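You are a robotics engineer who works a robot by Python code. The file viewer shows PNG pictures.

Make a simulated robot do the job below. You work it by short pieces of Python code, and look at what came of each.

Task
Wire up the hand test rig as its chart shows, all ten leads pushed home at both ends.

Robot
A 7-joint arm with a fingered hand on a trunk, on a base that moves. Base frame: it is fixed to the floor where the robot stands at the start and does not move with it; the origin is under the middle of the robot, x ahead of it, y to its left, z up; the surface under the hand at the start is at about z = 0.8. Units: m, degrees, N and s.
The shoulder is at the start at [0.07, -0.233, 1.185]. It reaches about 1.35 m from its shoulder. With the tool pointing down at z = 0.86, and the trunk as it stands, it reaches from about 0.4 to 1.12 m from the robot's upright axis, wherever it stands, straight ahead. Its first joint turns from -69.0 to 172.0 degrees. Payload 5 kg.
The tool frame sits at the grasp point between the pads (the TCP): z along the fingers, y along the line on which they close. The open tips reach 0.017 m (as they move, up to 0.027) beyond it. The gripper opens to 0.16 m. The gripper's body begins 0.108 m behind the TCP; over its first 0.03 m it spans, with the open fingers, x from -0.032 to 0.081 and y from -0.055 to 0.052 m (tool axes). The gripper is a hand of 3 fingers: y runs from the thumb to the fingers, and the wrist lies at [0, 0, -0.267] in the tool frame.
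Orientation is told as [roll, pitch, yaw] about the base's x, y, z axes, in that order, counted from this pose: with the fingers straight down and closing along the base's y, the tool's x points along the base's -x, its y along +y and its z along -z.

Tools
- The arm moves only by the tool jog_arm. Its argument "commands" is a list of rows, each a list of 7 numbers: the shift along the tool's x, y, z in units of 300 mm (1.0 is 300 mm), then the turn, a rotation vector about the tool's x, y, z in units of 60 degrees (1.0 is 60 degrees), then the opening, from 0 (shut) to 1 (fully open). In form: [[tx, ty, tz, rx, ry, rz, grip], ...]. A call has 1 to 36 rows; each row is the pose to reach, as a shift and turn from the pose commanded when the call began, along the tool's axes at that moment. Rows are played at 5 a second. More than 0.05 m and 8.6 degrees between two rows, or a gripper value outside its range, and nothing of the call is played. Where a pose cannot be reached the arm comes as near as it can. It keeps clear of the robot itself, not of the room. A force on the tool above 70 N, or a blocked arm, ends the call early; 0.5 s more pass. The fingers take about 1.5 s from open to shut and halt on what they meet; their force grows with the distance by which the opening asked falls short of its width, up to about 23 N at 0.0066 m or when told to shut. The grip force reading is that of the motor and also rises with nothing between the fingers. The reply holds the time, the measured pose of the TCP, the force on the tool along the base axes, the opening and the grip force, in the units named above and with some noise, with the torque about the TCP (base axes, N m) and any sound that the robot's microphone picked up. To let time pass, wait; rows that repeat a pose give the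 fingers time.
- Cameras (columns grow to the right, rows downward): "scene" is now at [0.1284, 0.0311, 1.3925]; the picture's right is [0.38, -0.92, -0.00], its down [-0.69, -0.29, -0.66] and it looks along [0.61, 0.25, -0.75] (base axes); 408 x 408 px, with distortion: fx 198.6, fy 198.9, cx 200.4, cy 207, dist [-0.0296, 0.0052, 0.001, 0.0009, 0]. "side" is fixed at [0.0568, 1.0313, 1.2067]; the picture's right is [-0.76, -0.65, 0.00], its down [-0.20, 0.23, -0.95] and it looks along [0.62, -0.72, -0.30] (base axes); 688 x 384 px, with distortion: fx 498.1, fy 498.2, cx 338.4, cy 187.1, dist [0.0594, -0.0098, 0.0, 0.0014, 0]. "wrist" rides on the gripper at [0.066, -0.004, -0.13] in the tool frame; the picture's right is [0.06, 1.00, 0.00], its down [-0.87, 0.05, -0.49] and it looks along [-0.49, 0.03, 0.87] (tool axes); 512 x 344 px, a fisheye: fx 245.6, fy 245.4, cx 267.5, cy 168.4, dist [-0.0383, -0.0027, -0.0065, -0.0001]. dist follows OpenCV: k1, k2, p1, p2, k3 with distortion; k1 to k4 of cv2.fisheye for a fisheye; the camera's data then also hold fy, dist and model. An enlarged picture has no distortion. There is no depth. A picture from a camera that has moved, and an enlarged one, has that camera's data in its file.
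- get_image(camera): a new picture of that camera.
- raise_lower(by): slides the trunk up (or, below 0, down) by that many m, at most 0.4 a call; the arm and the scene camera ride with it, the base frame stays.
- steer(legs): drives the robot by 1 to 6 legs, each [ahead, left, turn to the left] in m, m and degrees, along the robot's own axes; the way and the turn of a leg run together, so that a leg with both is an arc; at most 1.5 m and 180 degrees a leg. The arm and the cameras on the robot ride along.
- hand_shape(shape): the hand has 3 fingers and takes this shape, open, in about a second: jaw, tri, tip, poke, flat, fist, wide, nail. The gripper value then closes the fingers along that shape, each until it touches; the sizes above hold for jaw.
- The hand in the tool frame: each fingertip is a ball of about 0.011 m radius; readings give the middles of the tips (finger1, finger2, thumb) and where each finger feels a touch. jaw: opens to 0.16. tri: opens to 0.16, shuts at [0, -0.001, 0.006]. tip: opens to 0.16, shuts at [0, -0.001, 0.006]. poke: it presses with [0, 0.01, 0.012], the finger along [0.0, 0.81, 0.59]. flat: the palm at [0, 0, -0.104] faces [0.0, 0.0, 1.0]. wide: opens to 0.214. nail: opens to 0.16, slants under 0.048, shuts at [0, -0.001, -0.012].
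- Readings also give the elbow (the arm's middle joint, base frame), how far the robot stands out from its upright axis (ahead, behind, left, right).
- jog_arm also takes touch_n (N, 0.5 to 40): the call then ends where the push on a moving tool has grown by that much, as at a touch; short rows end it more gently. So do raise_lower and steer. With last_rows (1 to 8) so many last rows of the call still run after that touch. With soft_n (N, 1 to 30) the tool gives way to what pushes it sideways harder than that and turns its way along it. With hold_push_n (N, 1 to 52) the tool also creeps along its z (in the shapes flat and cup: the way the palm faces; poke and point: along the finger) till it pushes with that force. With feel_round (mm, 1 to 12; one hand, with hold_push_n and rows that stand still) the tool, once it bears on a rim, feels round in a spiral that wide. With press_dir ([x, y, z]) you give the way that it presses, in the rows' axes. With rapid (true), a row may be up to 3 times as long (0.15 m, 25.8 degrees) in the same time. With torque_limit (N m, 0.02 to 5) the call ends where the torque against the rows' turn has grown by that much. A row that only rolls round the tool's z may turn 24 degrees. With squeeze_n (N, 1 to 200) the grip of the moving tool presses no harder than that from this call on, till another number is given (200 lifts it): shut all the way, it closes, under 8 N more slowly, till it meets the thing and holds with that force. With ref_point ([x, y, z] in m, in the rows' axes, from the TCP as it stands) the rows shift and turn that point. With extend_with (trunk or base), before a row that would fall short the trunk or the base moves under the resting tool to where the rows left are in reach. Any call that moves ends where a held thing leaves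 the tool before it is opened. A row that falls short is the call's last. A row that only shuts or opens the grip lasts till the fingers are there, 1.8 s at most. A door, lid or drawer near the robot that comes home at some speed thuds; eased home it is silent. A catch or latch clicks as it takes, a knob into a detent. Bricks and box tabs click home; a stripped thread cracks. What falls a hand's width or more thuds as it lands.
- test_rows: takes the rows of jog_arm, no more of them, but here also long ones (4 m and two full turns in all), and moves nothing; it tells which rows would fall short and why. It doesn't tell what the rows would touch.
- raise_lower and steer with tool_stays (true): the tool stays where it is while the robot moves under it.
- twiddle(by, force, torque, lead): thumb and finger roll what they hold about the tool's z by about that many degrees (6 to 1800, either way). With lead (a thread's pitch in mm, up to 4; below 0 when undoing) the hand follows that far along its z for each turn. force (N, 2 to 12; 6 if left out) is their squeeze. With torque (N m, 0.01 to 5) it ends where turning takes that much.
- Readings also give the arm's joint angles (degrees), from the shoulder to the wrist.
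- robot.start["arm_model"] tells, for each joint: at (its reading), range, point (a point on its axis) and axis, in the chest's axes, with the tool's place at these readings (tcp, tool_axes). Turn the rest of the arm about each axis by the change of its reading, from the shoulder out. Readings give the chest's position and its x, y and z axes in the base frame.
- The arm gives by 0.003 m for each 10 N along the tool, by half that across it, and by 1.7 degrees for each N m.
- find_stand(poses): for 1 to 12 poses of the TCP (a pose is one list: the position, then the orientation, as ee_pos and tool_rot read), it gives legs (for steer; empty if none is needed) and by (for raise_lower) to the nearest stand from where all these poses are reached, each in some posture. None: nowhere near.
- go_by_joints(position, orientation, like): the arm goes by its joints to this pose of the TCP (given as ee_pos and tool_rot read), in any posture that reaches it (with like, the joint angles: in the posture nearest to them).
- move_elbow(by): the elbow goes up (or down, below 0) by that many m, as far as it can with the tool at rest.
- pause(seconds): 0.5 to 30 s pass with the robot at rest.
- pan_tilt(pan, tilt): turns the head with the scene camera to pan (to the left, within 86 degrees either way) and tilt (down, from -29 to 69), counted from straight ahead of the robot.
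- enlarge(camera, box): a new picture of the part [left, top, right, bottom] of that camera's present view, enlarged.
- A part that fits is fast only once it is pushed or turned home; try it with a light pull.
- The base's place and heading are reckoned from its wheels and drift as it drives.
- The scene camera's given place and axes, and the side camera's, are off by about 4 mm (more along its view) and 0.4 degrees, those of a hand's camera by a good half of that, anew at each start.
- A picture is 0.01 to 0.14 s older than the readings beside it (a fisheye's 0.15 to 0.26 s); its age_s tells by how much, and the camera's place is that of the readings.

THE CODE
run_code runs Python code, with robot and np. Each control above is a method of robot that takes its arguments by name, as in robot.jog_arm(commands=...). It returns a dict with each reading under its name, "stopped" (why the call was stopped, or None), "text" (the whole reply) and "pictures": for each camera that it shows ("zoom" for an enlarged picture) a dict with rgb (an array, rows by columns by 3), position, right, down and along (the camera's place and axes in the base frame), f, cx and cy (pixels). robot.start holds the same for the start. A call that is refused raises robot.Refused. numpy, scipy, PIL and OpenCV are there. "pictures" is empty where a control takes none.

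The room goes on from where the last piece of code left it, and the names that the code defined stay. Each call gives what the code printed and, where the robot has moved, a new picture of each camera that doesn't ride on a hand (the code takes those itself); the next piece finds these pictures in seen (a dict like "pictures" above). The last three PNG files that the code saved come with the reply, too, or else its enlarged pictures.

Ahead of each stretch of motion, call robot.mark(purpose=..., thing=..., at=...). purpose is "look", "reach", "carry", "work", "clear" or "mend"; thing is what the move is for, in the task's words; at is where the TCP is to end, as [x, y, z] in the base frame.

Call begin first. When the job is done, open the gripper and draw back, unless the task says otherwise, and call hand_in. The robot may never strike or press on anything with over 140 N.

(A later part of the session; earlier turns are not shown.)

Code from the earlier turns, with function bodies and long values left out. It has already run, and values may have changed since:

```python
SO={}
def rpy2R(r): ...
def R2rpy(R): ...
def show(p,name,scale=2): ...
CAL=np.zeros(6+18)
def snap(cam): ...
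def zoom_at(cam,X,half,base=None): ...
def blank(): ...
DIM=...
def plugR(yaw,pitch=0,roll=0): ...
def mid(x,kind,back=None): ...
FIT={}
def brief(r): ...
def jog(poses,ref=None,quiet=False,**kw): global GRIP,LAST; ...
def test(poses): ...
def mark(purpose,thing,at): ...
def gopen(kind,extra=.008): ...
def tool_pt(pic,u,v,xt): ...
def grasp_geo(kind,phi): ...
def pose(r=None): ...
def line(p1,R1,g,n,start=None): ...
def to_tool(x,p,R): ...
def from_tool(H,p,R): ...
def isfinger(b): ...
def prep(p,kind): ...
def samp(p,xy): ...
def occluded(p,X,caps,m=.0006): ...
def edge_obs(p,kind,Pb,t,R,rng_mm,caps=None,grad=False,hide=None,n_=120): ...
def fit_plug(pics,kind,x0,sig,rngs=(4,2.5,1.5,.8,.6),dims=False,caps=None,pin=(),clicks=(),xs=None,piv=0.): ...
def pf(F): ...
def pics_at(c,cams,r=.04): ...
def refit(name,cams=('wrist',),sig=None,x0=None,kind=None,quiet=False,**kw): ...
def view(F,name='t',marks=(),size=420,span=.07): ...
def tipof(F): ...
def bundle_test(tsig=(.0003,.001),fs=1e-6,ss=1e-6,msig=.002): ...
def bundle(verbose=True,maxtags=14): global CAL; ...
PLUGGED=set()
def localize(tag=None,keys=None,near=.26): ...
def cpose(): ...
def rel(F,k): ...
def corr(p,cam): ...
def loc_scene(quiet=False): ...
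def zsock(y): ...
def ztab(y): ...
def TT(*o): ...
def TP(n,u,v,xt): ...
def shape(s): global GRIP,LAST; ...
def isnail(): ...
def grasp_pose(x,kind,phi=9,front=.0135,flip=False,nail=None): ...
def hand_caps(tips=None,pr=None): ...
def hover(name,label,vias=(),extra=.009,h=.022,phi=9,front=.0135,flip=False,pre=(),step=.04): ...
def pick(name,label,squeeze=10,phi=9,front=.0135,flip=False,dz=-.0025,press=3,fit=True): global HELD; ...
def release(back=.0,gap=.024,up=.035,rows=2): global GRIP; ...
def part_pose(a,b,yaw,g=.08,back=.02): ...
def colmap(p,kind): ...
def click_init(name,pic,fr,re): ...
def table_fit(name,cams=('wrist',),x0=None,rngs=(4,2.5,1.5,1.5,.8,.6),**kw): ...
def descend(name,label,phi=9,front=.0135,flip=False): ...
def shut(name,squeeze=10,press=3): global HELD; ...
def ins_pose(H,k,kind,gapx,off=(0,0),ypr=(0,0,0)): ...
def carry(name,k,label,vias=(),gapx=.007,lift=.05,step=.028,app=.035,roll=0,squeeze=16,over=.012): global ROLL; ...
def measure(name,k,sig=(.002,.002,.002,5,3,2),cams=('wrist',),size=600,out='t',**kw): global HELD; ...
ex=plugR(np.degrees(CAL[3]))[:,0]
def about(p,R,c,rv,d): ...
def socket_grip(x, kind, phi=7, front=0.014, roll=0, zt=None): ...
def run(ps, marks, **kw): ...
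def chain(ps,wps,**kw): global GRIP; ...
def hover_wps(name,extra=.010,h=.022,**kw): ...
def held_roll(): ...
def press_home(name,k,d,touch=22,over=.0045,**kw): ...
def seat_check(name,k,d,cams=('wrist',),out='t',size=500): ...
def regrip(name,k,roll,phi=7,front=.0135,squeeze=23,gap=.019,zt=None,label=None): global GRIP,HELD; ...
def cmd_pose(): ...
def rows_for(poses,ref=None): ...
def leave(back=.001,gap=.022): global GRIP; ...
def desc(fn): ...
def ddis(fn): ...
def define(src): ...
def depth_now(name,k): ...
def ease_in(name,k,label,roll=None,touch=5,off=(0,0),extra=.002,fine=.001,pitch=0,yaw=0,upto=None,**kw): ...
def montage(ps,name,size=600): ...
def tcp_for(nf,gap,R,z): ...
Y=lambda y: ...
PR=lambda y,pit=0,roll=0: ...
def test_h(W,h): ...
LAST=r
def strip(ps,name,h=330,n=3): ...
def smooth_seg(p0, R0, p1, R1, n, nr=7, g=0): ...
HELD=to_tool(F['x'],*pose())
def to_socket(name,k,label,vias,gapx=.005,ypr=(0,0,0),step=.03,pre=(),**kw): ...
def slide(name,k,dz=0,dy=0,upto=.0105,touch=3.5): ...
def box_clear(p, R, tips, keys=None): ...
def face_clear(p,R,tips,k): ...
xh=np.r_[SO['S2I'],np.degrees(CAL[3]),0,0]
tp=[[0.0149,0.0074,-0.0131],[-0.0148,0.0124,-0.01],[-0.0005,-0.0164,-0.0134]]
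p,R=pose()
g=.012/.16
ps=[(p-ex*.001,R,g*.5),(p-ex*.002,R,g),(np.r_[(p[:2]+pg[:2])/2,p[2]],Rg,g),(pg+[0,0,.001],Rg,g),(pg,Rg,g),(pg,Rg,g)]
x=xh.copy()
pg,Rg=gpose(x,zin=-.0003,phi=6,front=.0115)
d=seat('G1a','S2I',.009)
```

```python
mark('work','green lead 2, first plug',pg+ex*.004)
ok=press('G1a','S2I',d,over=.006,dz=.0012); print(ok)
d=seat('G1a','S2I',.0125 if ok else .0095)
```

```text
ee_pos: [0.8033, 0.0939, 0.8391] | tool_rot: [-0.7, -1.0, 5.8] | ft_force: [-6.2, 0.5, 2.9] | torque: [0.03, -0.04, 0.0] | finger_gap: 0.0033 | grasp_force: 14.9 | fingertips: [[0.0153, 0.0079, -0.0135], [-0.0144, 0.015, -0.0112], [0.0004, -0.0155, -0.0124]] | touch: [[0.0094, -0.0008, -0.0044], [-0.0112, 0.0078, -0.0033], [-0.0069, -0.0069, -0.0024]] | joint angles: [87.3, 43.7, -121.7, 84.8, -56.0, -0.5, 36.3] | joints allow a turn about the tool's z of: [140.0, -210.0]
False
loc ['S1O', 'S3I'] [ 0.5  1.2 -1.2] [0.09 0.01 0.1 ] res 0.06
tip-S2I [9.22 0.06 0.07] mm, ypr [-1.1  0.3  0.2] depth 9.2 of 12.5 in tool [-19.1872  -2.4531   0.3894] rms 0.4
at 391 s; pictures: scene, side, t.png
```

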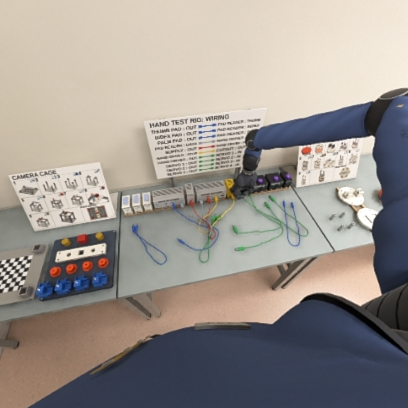

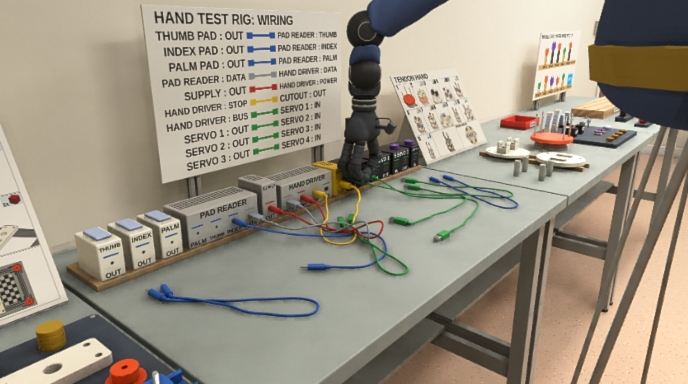

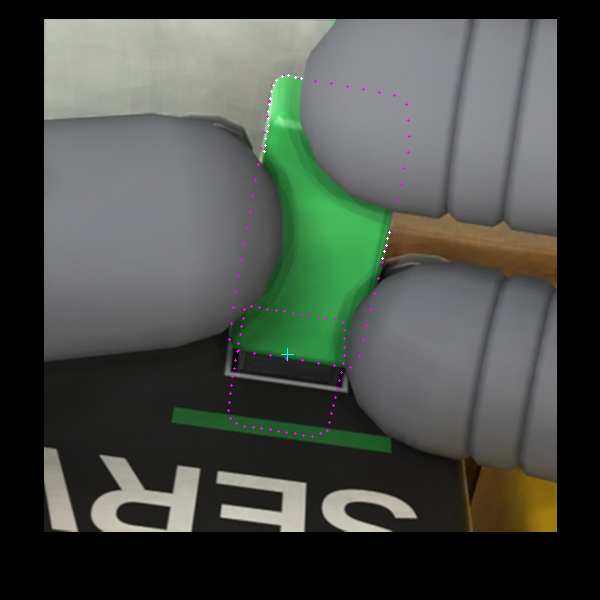

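```python
def thumb_pose(k,d,kind='g',back=.0025,zin=.002,phi=2.,roll=0,pitch=0,yin=-.0028):
    R=plugR(np.degrees(CAL[3]),pitch,roll)@rpy2R([0,0,phi]); rear=SO[k]+ex*(d-DIM[kind]['pl']-DIM[kind]['L'])
    return rear-R@[-.007-back,yin,zin],R
print(DIM['g'])
pg,Rg=thumb_pose('S2I',.0092); print(pg,R2rpy(Rg),box_clear(pg,Rg,nail_tips(.003)),box_clear(pg+ex*.006,Rg,nail_tips(.003)))
p,R=pose(); g=.012/.16; g2=.002/.16
mark('mend','green lead 2, first plug',pg)
ps=[(p-ex*.0015+[0,0,.001],R,g*.7),(p-ex*.004+[0,0,.0015],R,g),((p+pg)/2+[0,0,.001],Rg,g),(pg,Rg,g),(pg,Rg,g*.6),(pg,Rg,g2),(pg,Rg,g2)]
r=jog(ps,squeeze_n=6); GRIP=g2
d=seat('G1a','S2I',.0092)
```

```text
{'L': 0.0294, 'w': 0.0148, 'h': 0.0121, 'pl': 0.0125, 'pw': 0.012, 'ph': 0.008, 'rd': False}
[0.7839 0.0955 0.8405] [0.     0.     2.2727] {'CUT': 9.1, 'S2O': 4.7} {'CUT': 9.1, 'S2O': 2.5}
  ee_pos: [0.7841, 0.0963, 0.8418] | tool_rot: [-0.3, -0.3, 2.4] | ft_force: [-0.1, 0.7, 1.2] | mean force: [0.17, 0.45, 1.23] | torque: [0.0, 0.02, 0.02] | finger_gap: 0.0001 | grasp_force: 6.0 | fingertips: [[0.0149, 0.006, -0.0116], [-0.0146, 0.0055, -0.0125], [0.0, -0.0072, -0.0144]] | touch: [-, [-0.0132, 0.0029, -0.0057], -] | joint angles: [87.0, 44.9, -121.2, 87.1, -56.5, -1.3, 40.5] | joints allow a turn about the tool's z of: [140.0, -220.0]
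loc ['S1O', 'S3I'] [-0.   0.4 -0.9] [0.06 0.03 0.04] res 0.04
tip-S2I [ 8.84 -0.04  0.03] mm, ypr [ 0.2  0.1 -0. ] depth 8.8 of 12.5 in tool [-37.3898  -4.724    2.7847] rms 0.09
at 393 s; pictures: scene, side, t.png
```

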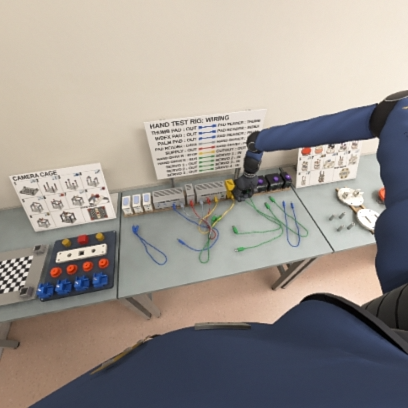

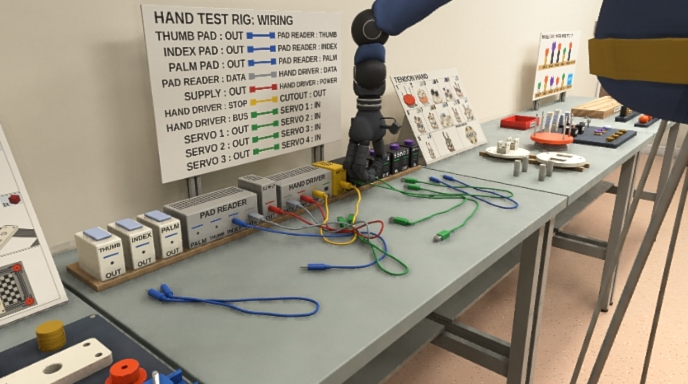

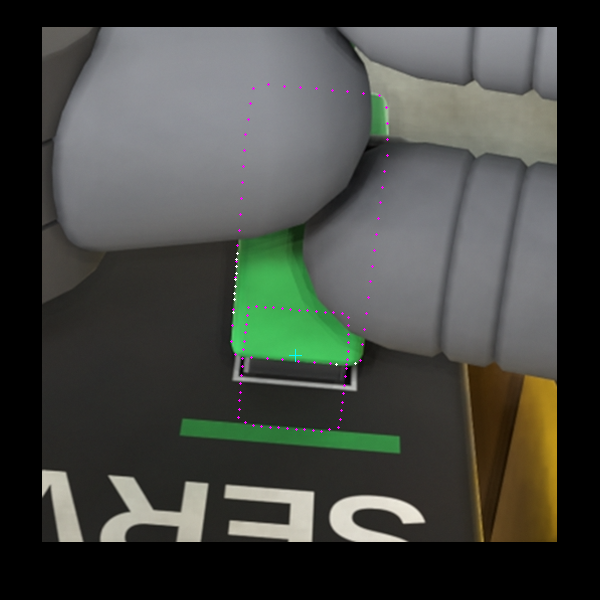

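```python
pg,Rg=thumb_pose('S2I',.009,back=.002,zin=.0004,phi=0.,yin=-.0078); print(pg,R2rpy(Rg),box_clear(pg,Rg,nail_tips(.012)),box_clear(pg+ex*.006,Rg,nail_tips(.012)))
p,R=pose()
ps=[(p,R,g),((p+pg)/2+[0,0,.001],Rg,g),(pg,Rg,g),(pg,Rg,g)]
r=jog(ps); GRIP=g
d=seat('G1a','S2I',.009)
```

```text
[0.7842 0.1008 0.8389] [0.     0.     0.2727] {'CUT': 3.3, 'S2O': 3.4} {'CUT': 3.3, 'S2O': 1.3}
  ee_pos: [0.7833, 0.1012, 0.8393] | tool_rot: [-0.1, 0.3, 0.0] | ft_force: [-0.2, 0.4, -0.1] | torque: [-0.01, 0.01, -0.02] | finger_gap: 0.0126 | grasp_force: 0.0 | fingertips: [[0.0144, 0.0159, -0.0118], [-0.0149, 0.0166, -0.0124], [-0.0008, -0.0181, -0.0122]] | joint angles: [86.5, 44.6, -120.6, 86.7, -57.0, -0.9, 42.7] | joints allow a turn about the tool's z of: [140.0, -220.0]
loc ['S3I'] [-0.  -0.1  0.2] [-0.02 -0.01 -0.01] res 0.01
tip-S2I [ 8.78  0.22 -0.11] mm, ypr [-0.5 -0.4  0.3] depth 8.8 of 12.5 in tool [-38.9275  -6.5971   0.6439] rms 0.33
at 395 s; pictures: scene, side, t.png
```

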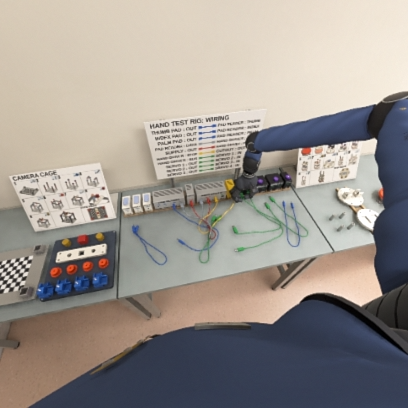

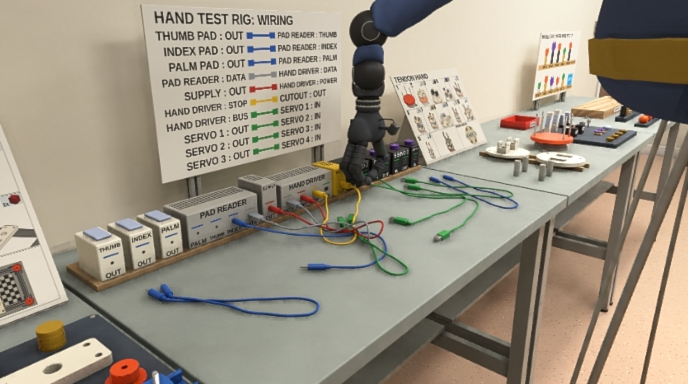

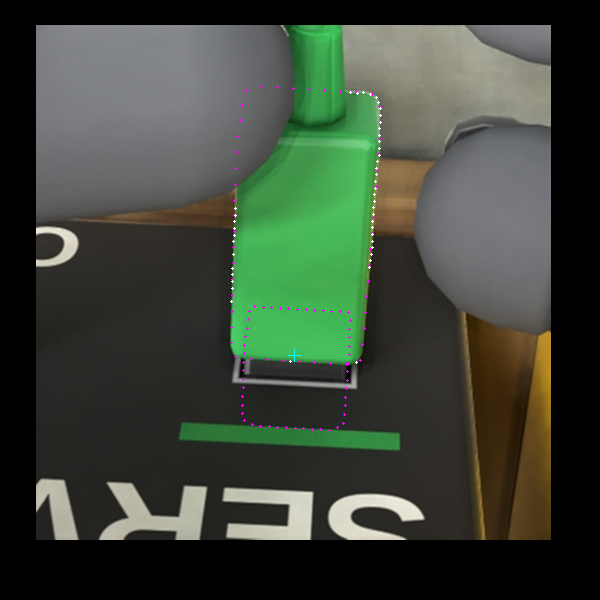

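```python
p,R=cmd_pose()
mark('work','green lead 2, first plug',p+ex*.007)
ps=[(p+ex*s*1e-3+[0,.0005,.0012],R,GRIP) for s in (1,3,5,7,8.5,10,10)]
r=jog(ps,touch_n=20); ok='snap' in r['text']; print(ok)
d=seat('G1a','S2I',.0125 if ok else .0095)
```

```text
ee_pos: [0.7892, 0.1001, 0.8404] | tool_rot: [-0.1, 0.5, 0.0] | ft_force: [-9.6, -1.9, 2.1] | torque: [-0.03, -0.02, -0.12] | finger_gap: 0.0126 | grasp_force: 0.0 | fingertips: [[0.0144, 0.0159, -0.0118], [-0.0149, 0.0166, -0.0124], [-0.0008, -0.0181, -0.0122]] | touch: [-, -, [-0.0061, -0.01, -0.002]] | joint angles: [86.3, 43.9, -120.4, 85.3, -57.4, -0.2, 42.3] | joints allow a turn about the tool's z of: [140.0, -220.0] | heard: snap
True
loc ['S3I'] [-0.5  0.6 -2.1] [ 0.13  0.07 -0.01] res 0.04
tip-S2I [10.41 -0.35 -0.42] mm, ypr [ 1.9 -1.9  0.4] depth 10.4 of 12.5 in tool [-34.234   -6.5139  -0.1547] rms 0.26
at 397 s; pictures: scene, side, t.png
```

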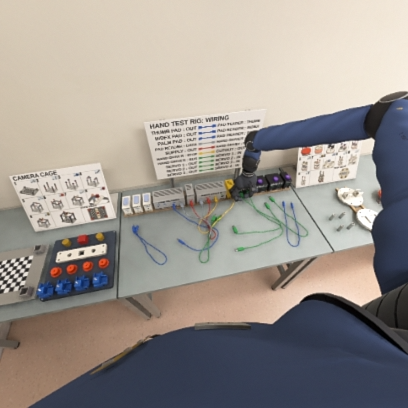

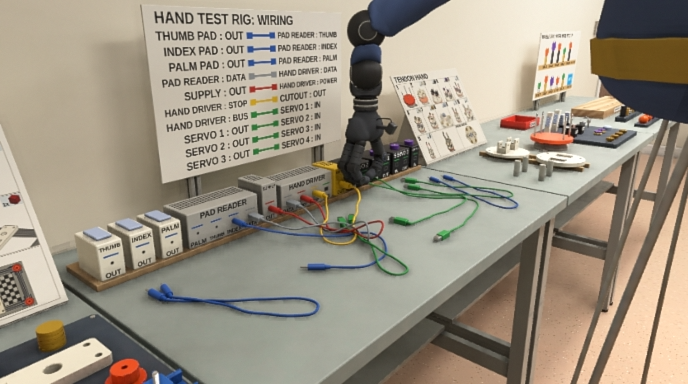

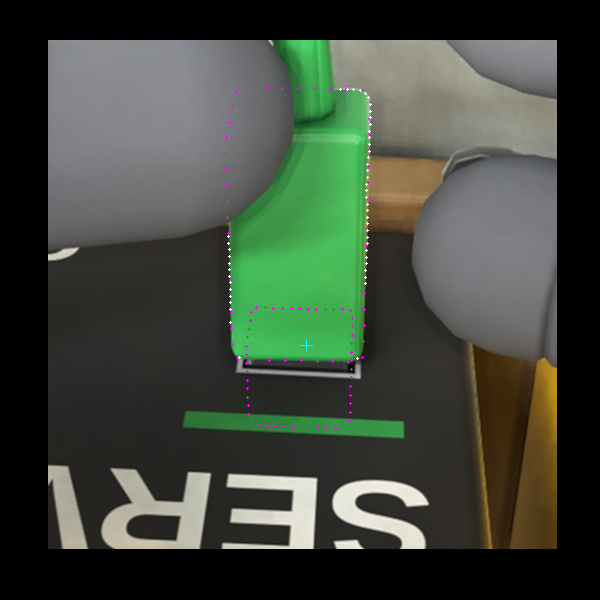

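```python
a=zoom_at('wrist',(SO['S2I']+SO['S2O'])/2-ex*.01,70); show(a,'w',1.6)
b=zoom_at('side',(SO['S2I']+SO['S2O'])/2-ex*.01,20); c=zoom_at('scene',(SO['S2I']+SO['S2O'])/2-ex*.01,12); strip([b,c],'m',500)
print(FIT['G2b']['x'], (FIT['G2b']['x'][:3]-SO['S2O'])*1e3)
```

```text
[ 0.8267  0.0517  0.8385  0.5184 -0.2263 -0.4913] [0.3424 0.4766 0.0059]
at 397 s; pictures: w.png, m.png
```

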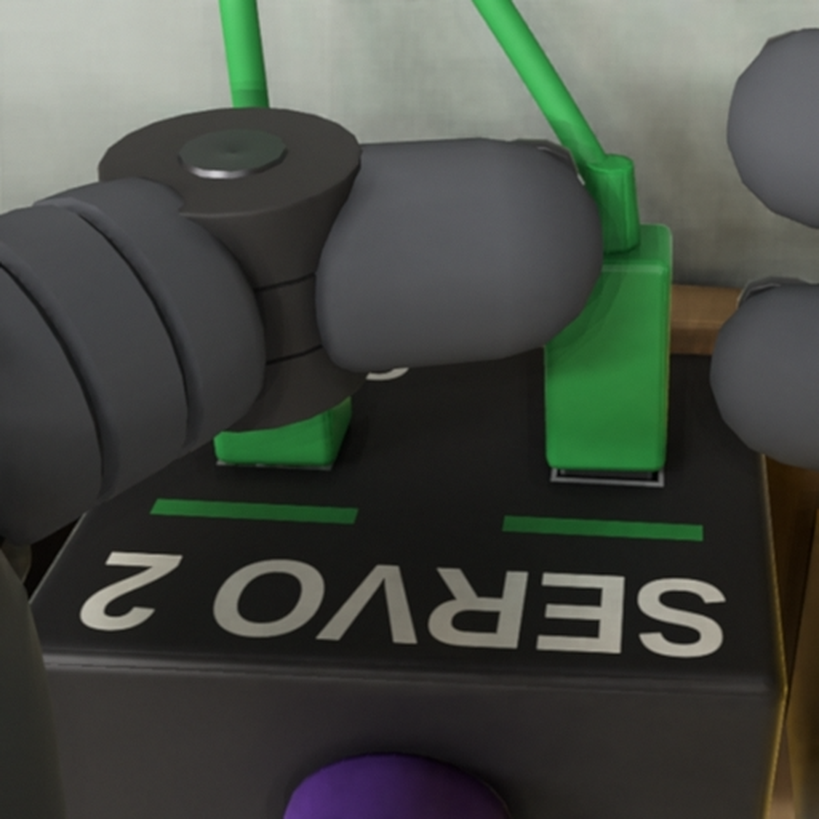

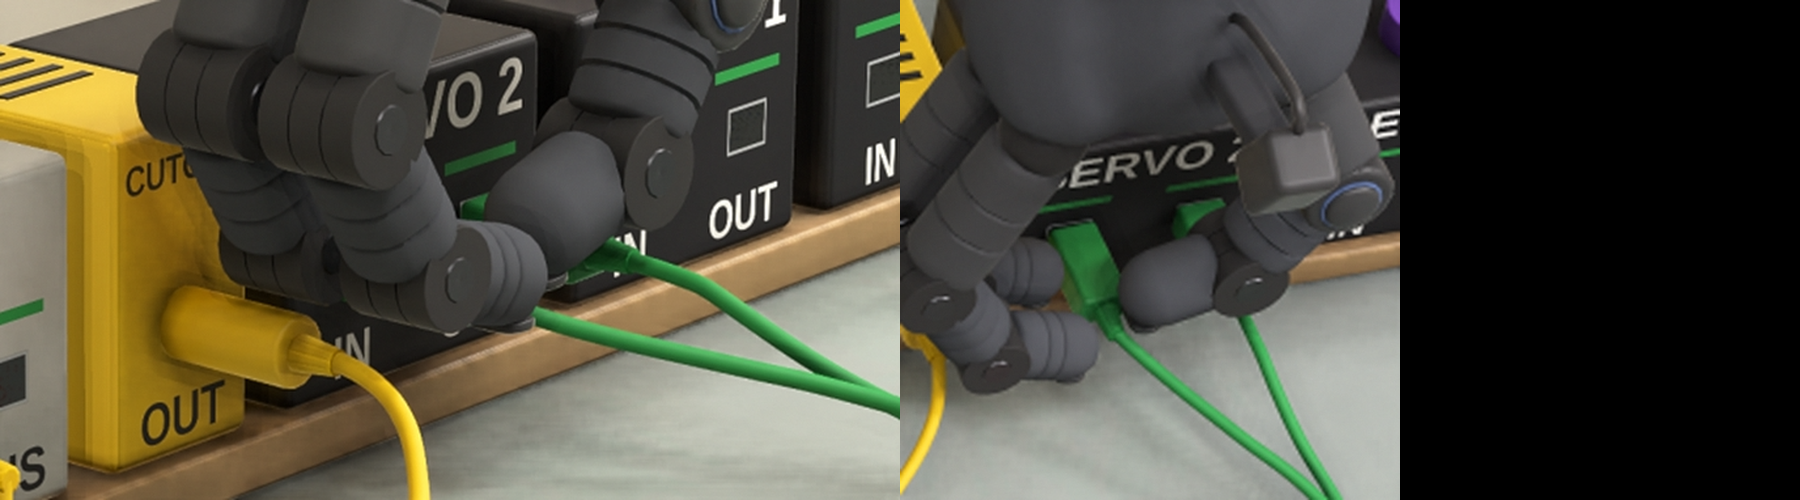

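```python
p,R=cmd_pose()
ps=[(p+ex*s*1e-3+[0,.0005,.0004],R,GRIP) for s in (1.5,3,4.5,4.5)]
r=jog(ps,touch_n=12)
d=seat('G1a','S2I',.012)
```

```text
ee_pos: [0.7905, 0.1001, 0.8403] | tool_rot: [-0.1, 0.7, -0.2] | ft_force: [-20.7, -1.0, 3.7] | torque: [-0.01, -0.05, -0.22] | finger_gap: 0.0121 | grasp_force: 0.0 | fingertips: [[0.0144, 0.0159, -0.0118], [-0.0149, 0.0166, -0.0124], [0.0002, -0.0162, -0.0131]] | touch: [-, -, [-0.0067, -0.0086, -0.0024]] | joint angles: [86.2, 43.7, -120.3, 84.8, -57.6, 0.1, 42.3] | joints allow a turn about the tool's z of: [140.0, -220.0]
loc ['S3I'] [ 0.2 -0.2  0.5] [-0.04 -0.03  0.01] res 0.02
tip-S2I [12.3   0.08 -0.56] mm, ypr [ 1.  -2.5  1. ] depth 12.3 of 12.5 in tool [-34.3321  -6.0551   0.4607] rms 0.28
at 398 s; pictures: scene, side, t.png
```

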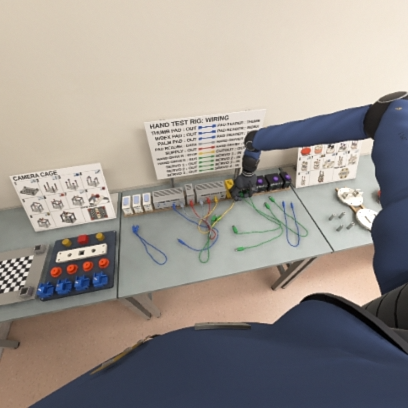

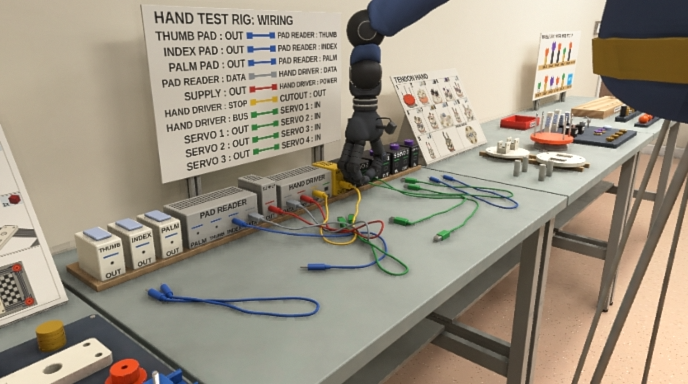

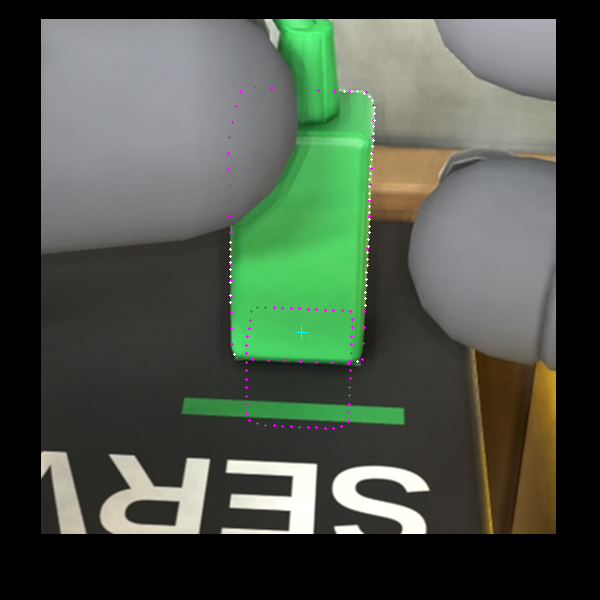

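```python
PLUGGED.add('S2I')
loc_scene()
print(FIT['G4a']['x'])
a=zoom_at('scene',[.70,-.06,.80],35); b=zoom_at('side',[.70,-.06,.80],45); strip([a,b],'m',600)
w=snap('wrist'); show(w,'w',2)
```

```text
scene loc 6 [0.  0.  0.1] [-0.01 -0.02 -0.02] res 0.13
[ 0.7451 -0.0361  0.8041  7.5752  0.0615 -2.1488]
at 398 s; pictures: w.png
```

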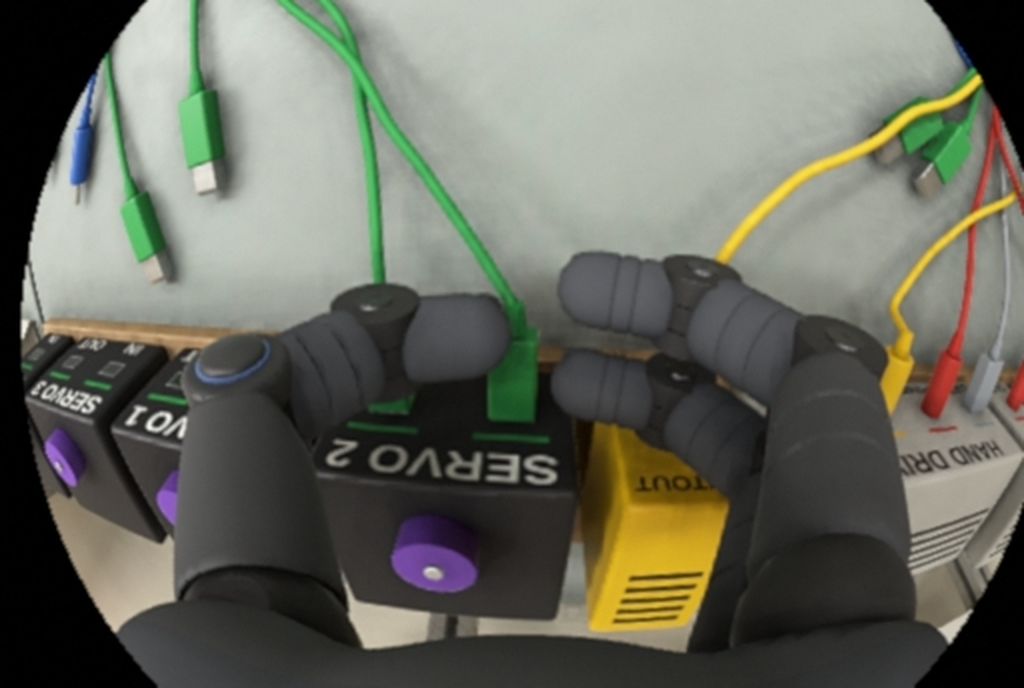

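```python
localize(near=.3)
F=table_fit('G4a',cams=('wrist','side'),x0=FIT['G4a']['x']); view(F,'t',size=450)
FIT['G4b']={'x':np.array([.779,-.076,.8041,15,0,0.])}
F=table_fit('G4b',cams=('wrist','side'),x0=FIT['G4b']['x']); view(F,'t2',size=450)
strip([a,b],'m3',600)
```

```text
loc ['S3I'] [ 0.2 -0.2  0.5] [-0.04 -0.03  0.01] res 0.02
G4a x [ 0.745  -0.0359  0.8041] ypr [ 7.6 -0.  -0. ] sd [0.04 0.1  0.1  0.2  0.1  0.2 ] n [(0, 0, 109), (1, 0, 89)] rms 0.41 dims [29.4 14.8 12.1] pl 12.5
G4b x [ 0.7841 -0.0794  0.8042] ypr [16.3 -0.1  0. ] sd [0.06 0.13 0.1  0.24 0.1  0.19] n [(0, 0, 106), (1, 0, 91)] rms 0.25 dims [29.4 14.8 12.1] pl 12.5
at 398 s; pictures: t.png, t2.png
```

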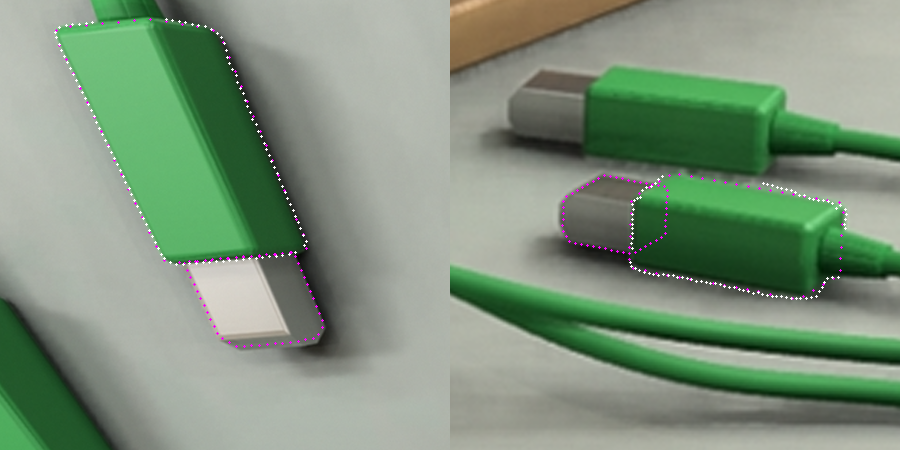

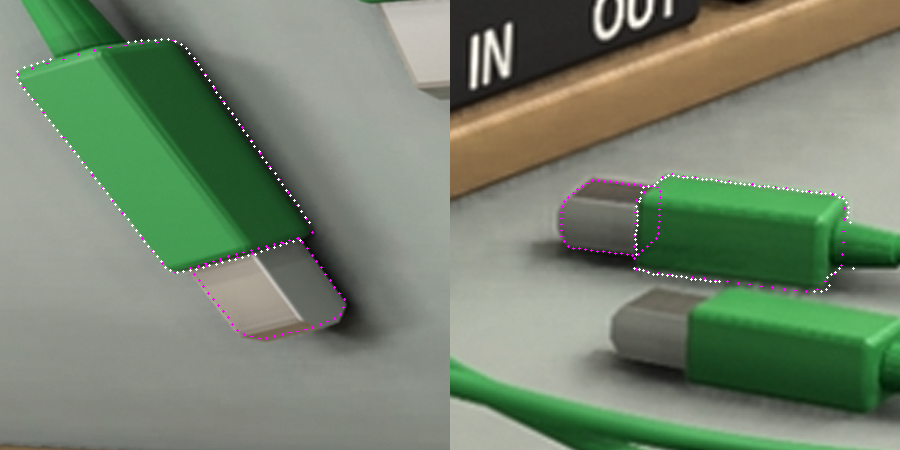

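```python
def leave_thumb(up=.045,back=.02):
    p,R=pose(); return [(p-ex*.002,R,GRIP),(p-ex*.005+[0,-.001,.003],R,GRIP),(p-ex*.009+[0,-.001,.014],R,GRIP)],p-ex*back+[0,0,up],R
def go_green(name,label,prev,vias=(),zin=.0008,phi=4.5,share=(1,1),ps=None,gap=.025,h=.022,step=.04):
    global GRIP
    pg,Rg=gpose(FIT[name]['x'],zin=zin,phi=phi,share=share); g=gap/.16
    n0=len(ps)
    W=[(np.array(q,float),R if R is not None else Rg,g) for q,R in vias]+[(pg+[0,0,h+.03],Rg,g),(pg+[0,0,h*.5],Rg,g),(pg,Rg,g)]
    ps=chain(ps,W,step=step,blend=.025); ps+=[ps[-1]]
    r=run(ps,{0:('clear',prev,ps[n0-1][0]),n0:('reach',label,pg)}); GRIP=g
    localize(near=.35); F=look_green(name); view(F,'t',size=600); print('in tool',to_tool(F['x'],*pose())[0]*1e3,R2rpy(to_tool(F['x'],*pose())[1])); return F
ps,p1,R1=leave_thumb()
F=go_green('G4a','green lead 3, first plug','green lead 2, first plug',vias=[(p1,R1)],ps=ps)
```

```text
at [0.7187, -0.0365, 0.806] [0.4, -0.4, 12.4] [0.9, -0.2, 0.5] [87.6, 56.5, -124.8, 89.1, -52.8, -0.9, 20.6] [[0.0147, 0.0235, -0.0119], [-0.0152, 0.0235, -0.0115], [-0.0004, -0.0251, -0.0128]]
loc ['S1I', 'S1O', 'S4I'] [ 0.1 -0.6 -1.5] [-0.01  0.07 -0.01] res 0.04
G4a x [ 0.745  -0.0359  0.8041] ypr [ 7.6 -0.1 -0.1] sd [0.13 0.04 0.19 0.1  0.1  0.09] n [(0, 0, 108), (0, 1, 31)] rms 0.28 dims [29.4 14.8 12.1] pl 12.5
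in tool [-25.528   -4.5167   1.0079] [0.5816 0.2295 4.763 ]
at 401 s; pictures: scene, side, t.png
```

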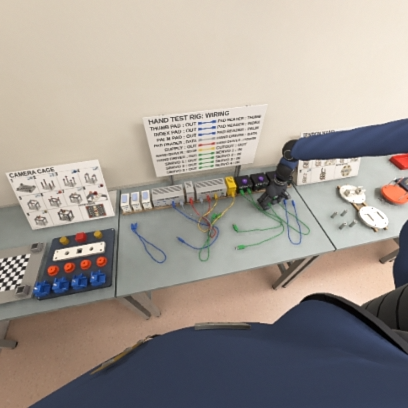

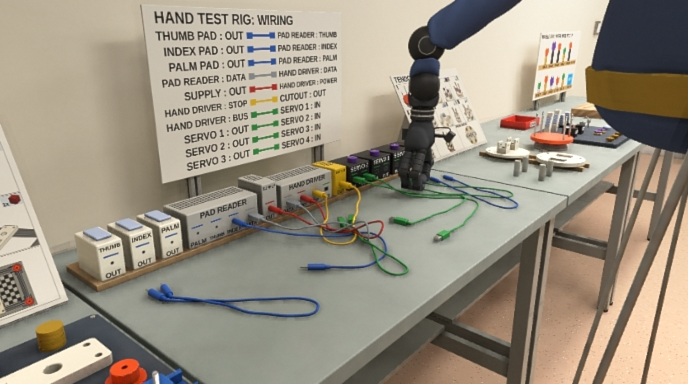

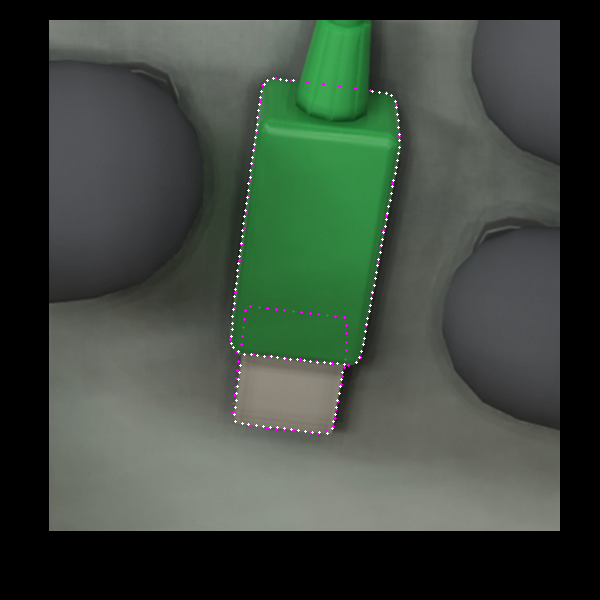

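```python
def pinch_green(name,dp=(0,0,0),squeeze=9):
    global HELD,GRIP
    p,R=cmd_pose(); q=p+np.array(dp)
    rows=([(q,R,GRIP)] if np.linalg.norm(dp)>0 else [])+[(q,R,0),(q,R,0)]
    x0=FIT[name]['x'].copy(); r=jog(rows,squeeze_n=squeeze); GRIP=0
    localize(near=.35); p,R=pose(); h=to_tool(x0,p,R)[0]
    best=None
    for dyaw,yin in ((0,h[1]),(None,-.0043),(None,-.003)):
        x=x0.copy()
        if dyaw is None: x[3]=R2rpy(R)[2]-5.5; x[:3]+=R[:,1]*(yin-h[1])
        F=refit(name,('wrist',),x0=x,sig=(.003,.003,.0015,8,2,3),rngs=(2,1.5,1,.8,.6),pin=(0,),quiet=True)
        sc=sum(n[2] for n in F['n'])/(.3+F['rms']) if 'n' in F else -F['rms']
        if best is None or sc>best[0]: best=(sc,F)
    F=best[1]; FIT[name]=F; HELD=to_tool(F['x'],p,R); print('in tool',HELD[0]*1e3,R2rpy(HELD[1]),'rms',F['rms']); view(F,'t',size=600); return F
print(FIT['G4a'].keys())
F=pinch_green('G4a')
```

```text
dict_keys(['x', 'sd', 'C', 'n', 'rms', 'dims', 'pl', 'E', 'kind', 'ps'])
  ee_pos: [0.719, -0.0364, 0.8063] | tool_rot: [0.4, -0.4, 12.4] | ft_force: [0.0, -0.1, 1.3] | mean force: [0.07, 0.07, 0.6] | torque: [0.03, -0.03, 0.04] | finger_gap: 0.0052 | grasp_force: 8.4 | fingertips: [[0.0153, 0.0087, -0.0129], [-0.0147, 0.0137, -0.0125], [-0.0006, -0.0161, -0.0134]] | touch: [-, [-0.0101, 0.0055, -0.0025], [-0.0069, -0.0085, -0.0031]] | joint angles: [87.7, 56.5, -124.8, 89.2, -52.8, -0.9, 20.6] | joints allow a turn about the tool's z of: [160.0, -200.0]
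loc ['S1I', 'S1O', 'S4I'] [ 0.5 -0.4 -1.5] [-0.02  0.05  0.02] res 0.04
in tool [-24.5003  -4.3433   1.0405] [0.4447 1.1772 5.7559] rms 0.310304545451351
at 403 s; pictures: scene, side, t.png
```

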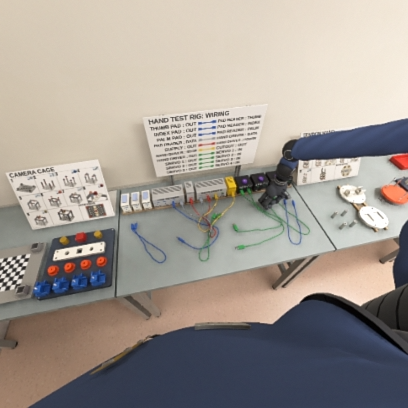

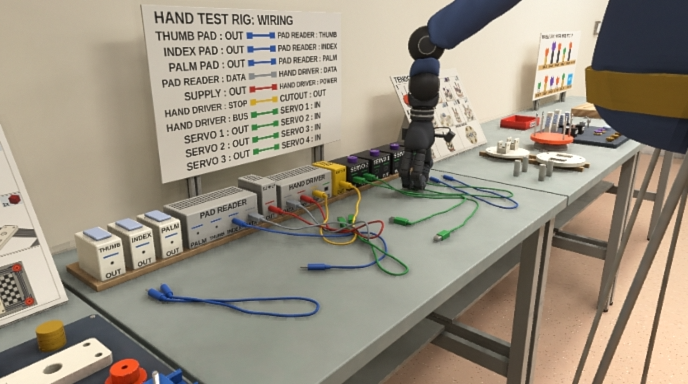

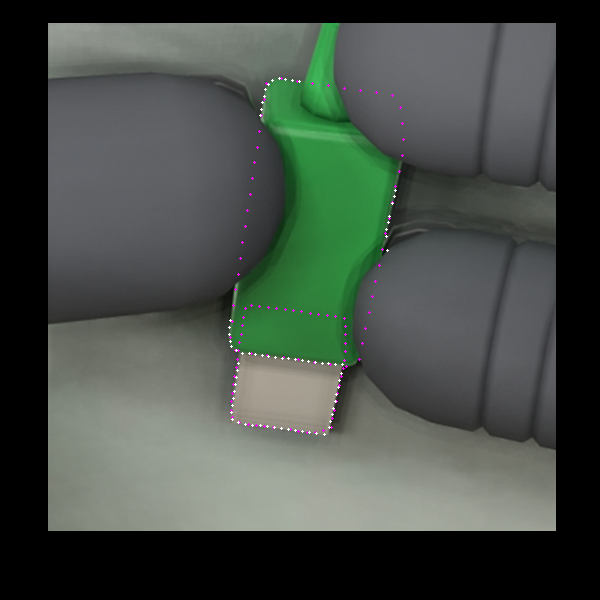

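```python
p,R=pose()
r=to_socket('G4a','S4I','green lead 3, first plug',[(p+[0,0,.012],R),(p+[0,-.01,.06],R),([.735,-.16,.885],None)],squeeze_n=11)
F=measure('G4a','S4I'); print(HELD[0]*1e3,R2rpy(HELD[1])); c=frame_fit('S4I')
```

```text
ee_pos: [0.7841, -0.1932, 0.8398] | tool_rot: [0.1, -1.5, 6.2] | ft_force: [-0.2, 0.3, -0.7] | mean force: [-0.2, 0.01, -0.51] | torque: [0.01, -0.02, 0.02] | finger_gap: 0.0026 | grasp_force: 11.5 | fingertips: [[0.0146, 0.0048, -0.0143], [-0.0145, 0.014, -0.0111], [0.0, -0.0148, -0.013]] | touch: [-, [-0.01, 0.0073, -0.0017], [-0.007, -0.0079, -0.0019]] | joint angles: [84.9, 57.7, -118.7, 68.9, -56.3, 8.2, 8.7] | joints allow a turn about the tool's z of: [170.0, -190.0]
loc ['S1I'] [ 0.5 -0.3 -0.1] [-0.02 -0.02 -0.05] res 0.02
G4a x [ 0.8096 -0.1959  0.8375] ypr [-0.3  0.1 -0.7] sd [0.43 0.07 0.54 0.19 0.5  0.73] n [(0, 0, 29), (0, 1, 31)] rms 0.31 dims [29.4 14.8 12.1] pl 12.5
tip-S4I [-5.41 -1.09 -0.55] mm, ypr [-0.5  0.1 -0.7] in tool [-24.8952  -3.8817   2.4507]
[-24.8952  -3.8817   2.4507] [0.9883 1.3907 6.4534]
frame S4I n 34 dy,dz -0.33 -0.16 mm, scale 0.0117, rms 0.003
at 405 s; pictures: scene, side, t.png
```

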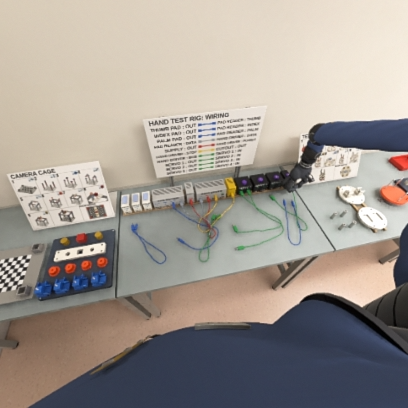

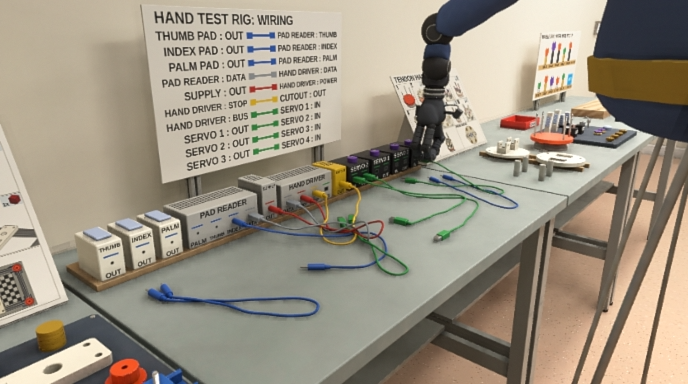

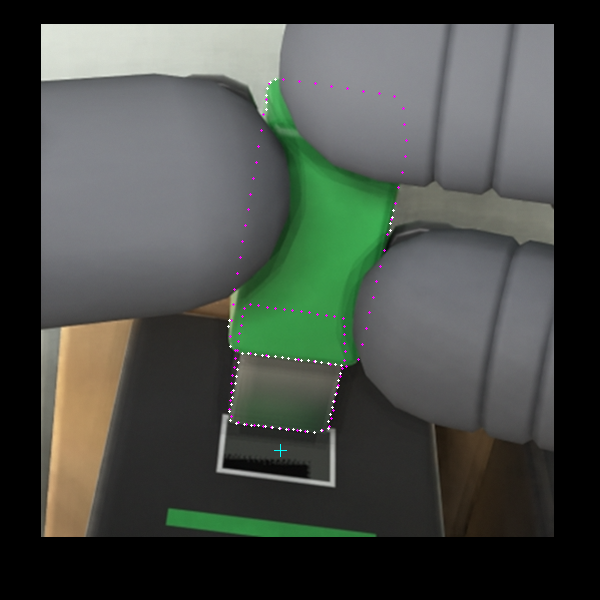

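```python
def sock_off(k,s0=-.001):
    P=zoom_at('wrist',SO[k],22); c=frame_fit(k,P); ey=np.array([-ex[1],ex[0],0]); X=SO[k]+c[0]*ey+[0,0,c[1]]; C=np.array(P['position'],float)
    return plugR(np.degrees(CAL[3])).T@(C+(X-C)/(1+c[2]-s0)-SO[k])
def err_now(name,k):
    localize(near=.3); o=sock_off(k); e=tip_err(name,k)-o; print(' socket off',np.round(o*1e3,2),'tip',np.round(e*1e3,2)); return e
def align(name,k,n=2,toly=.0003,tolz=.001,adv=.002):
    for i in range(n):
        e=err_now(name,k)
        if abs(e[1])<toly and abs(e[2])<tolz: return e
        p,R=cmd_pose(); pa=pose()[0]
        q=p+[min(adv,max(0,-e[0]-.002)),-e[1] if abs(e[1])>toly*.6 else 0,-e[2]*.8 if abs(e[2])>tolz*.6 else 0]; jog([(q,R,0)]*2,quiet=True)
    return err_now(name,k)
mark('work','green lead 3, first plug',ins_pose(HELD,'S4I','g',-.0125)[0])
e=align('G4a','S4I',n=1)
F=measure('G4a','S4I')
```

```text
loc ['S1I'] [ 0.5 -0.3 -0.1] [-0.02 -0.02 -0.05] res 0.02
frame S4I n 34 dy,dz -0.33 -0.16 mm, scale 0.0116, rms 0.003
 socket off [-1.41 -0.47  1.45] tip [-4.   -0.63 -1.99]
loc ['S1I'] [-1.2 -0.  -1. ] [-0.06  0.08  0.07] res 0.04
frame S4I n 26 dy,dz -0.87 0.54 mm, scale 0.0077, rms 0.005
 socket off [-0.94 -0.95  1.66] tip [-1.    0.96 -0.07]
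loc ['S1I'] [-1.2  0.  -0.9] [-0.06  0.08  0.08] res 0.04
G4a x [ 0.813  -0.1948  0.8395] ypr [-0.3  0.4 -0.2] sd [0.44 0.07 0.55 0.19 0.51 0.73] n [(0, 0, 27), (0, 1, 29)] rms 0.31 dims [29.4 14.8 12.1] pl 12.5
tip-S4I [-2.02 -0.09  1.54] mm, ypr [-0.5  0.4 -0.2] in tool [-24.9932  -3.9203   2.5751]
at 406 s; pictures: scene, side, t.png
```

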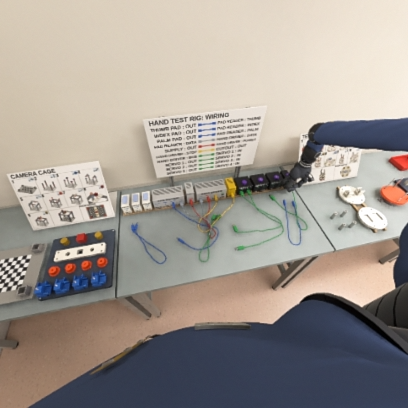

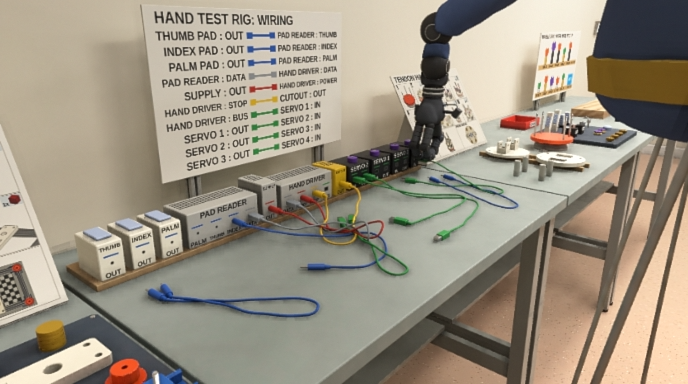

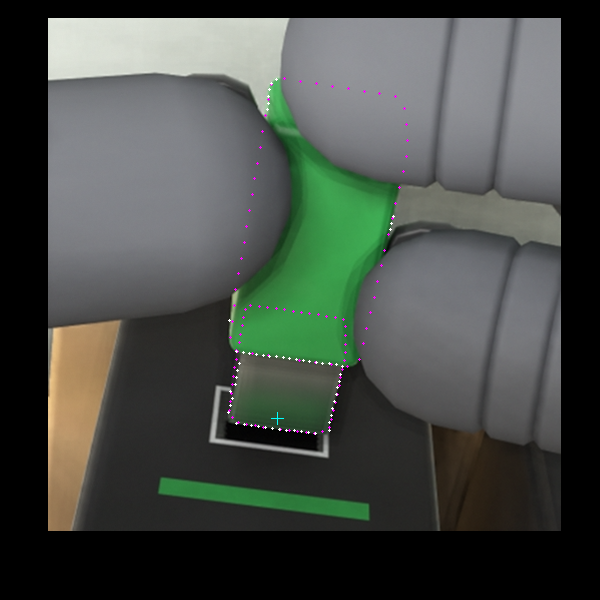

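```python
print(pose()[0],cmd_pose()[0])
p,R=cmd_pose(); jog([(p+[0,-.0008,0],R,0)]*2,quiet=True)
e=err_now('G4a','S4I'); print(pose()[0],cmd_pose()[0]); P=zoom_at('wrist',SO['S4I'],22); show(P,'w',1)
```

```text
[ 0.7877 -0.1937  0.8415] [ 0.7877 -0.1937  0.8415]
loc ['S1I'] [-1.3  0.  -0.9] [-0.06  0.08  0.08] res 0.04
frame S4I n 27 dy,dz -0.74 0.42 mm, scale 0.0083, rms 0.004
 socket off [-1.   -0.83  1.62] tip [-1.03  0.81 -0.14]
[ 0.7877 -0.1937  0.8415] [ 0.7877 -0.1937  0.8415]
at 407 s; pictures: scene, side, w.png
```

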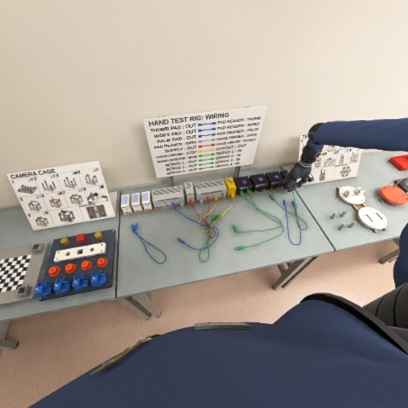

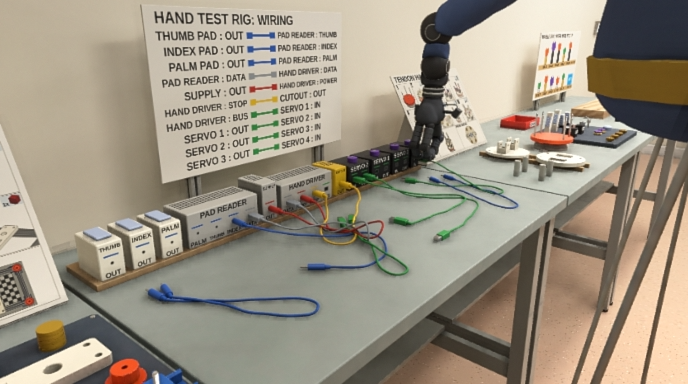

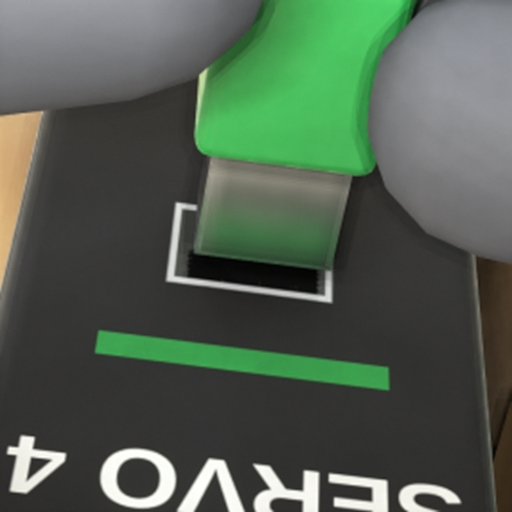

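```python
p,R=cmd_pose(); jog([(p+[0,-.0008,0],R,0)]*2,quiet=True)
e=err_now('G4a','S4I'); print(pose()[0]); P=zoom_at('wrist',SO['S4I'],22); show(P,'w',1)
```

```text
loc ['S1I'] [-1.   0.2 -0.5] [-0.03  0.06  0.07] res 0.03
frame S4I n 33 dy,dz -0.37 -0.02 mm, scale 0.0100, rms 0.007
 socket off [-1.2 -0.5  1.4] tip [-1.01 -0.39 -0.63]
[ 0.7875 -0.1945  0.8407]
at 408 s; pictures: scene, side, w.png
```

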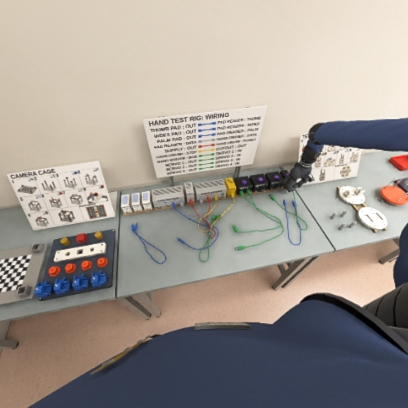

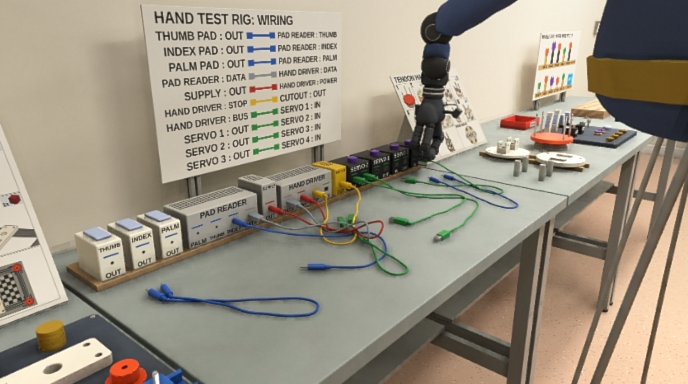

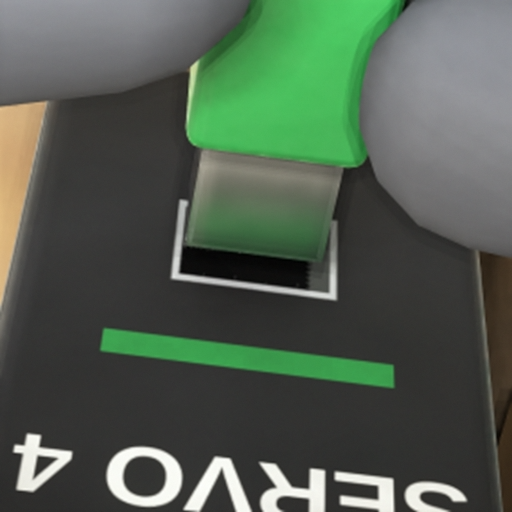

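```python
d=slide('G4a','S4I',dz=.0004,upto=.009)
d=seat('G4a','S4I',d+.001)
```

```text
ee_pos: [0.7939, -0.1933, 0.8409] | tool_rot: [0.1, -1.5, 6.2] | ft_force: [0.6, -0.5, -0.4] | torque: [-0.04, 0.01, -0.01] | finger_gap: 0.002 | grasp_force: 11.3 | fingertips: [[0.0146, 0.0048, -0.0143], [-0.0145, 0.014, -0.0111], [-0.0002, -0.0165, -0.0126]] | touch: [-, [-0.009, 0.0071, -0.0028], [-0.0067, -0.0082, -0.0014]] | joint angles: [84.9, 57.0, -118.4, 67.7, -56.7, 8.7, 8.3] | joints allow a turn about the tool's z of: [180.0, -190.0] | stopped in row 6: the force on the tool changed by as much as was asked; the commanded pose now lies on the row's line, as far along as the tool got
depth by pose 3.2
loc ['S1I'] [ 0.3 -0.2 -0.1] [-0.01 -0.01 -0.03] res 0.01
tip-S4I [ 7.11 -0.63  0.07] mm, ypr [1.  0.3 1.4] depth 7.1 of 12.5 in tool [-28.6253  -3.927    4.4911] rms 0.54
at 410 s; pictures: scene, side, t.png
```

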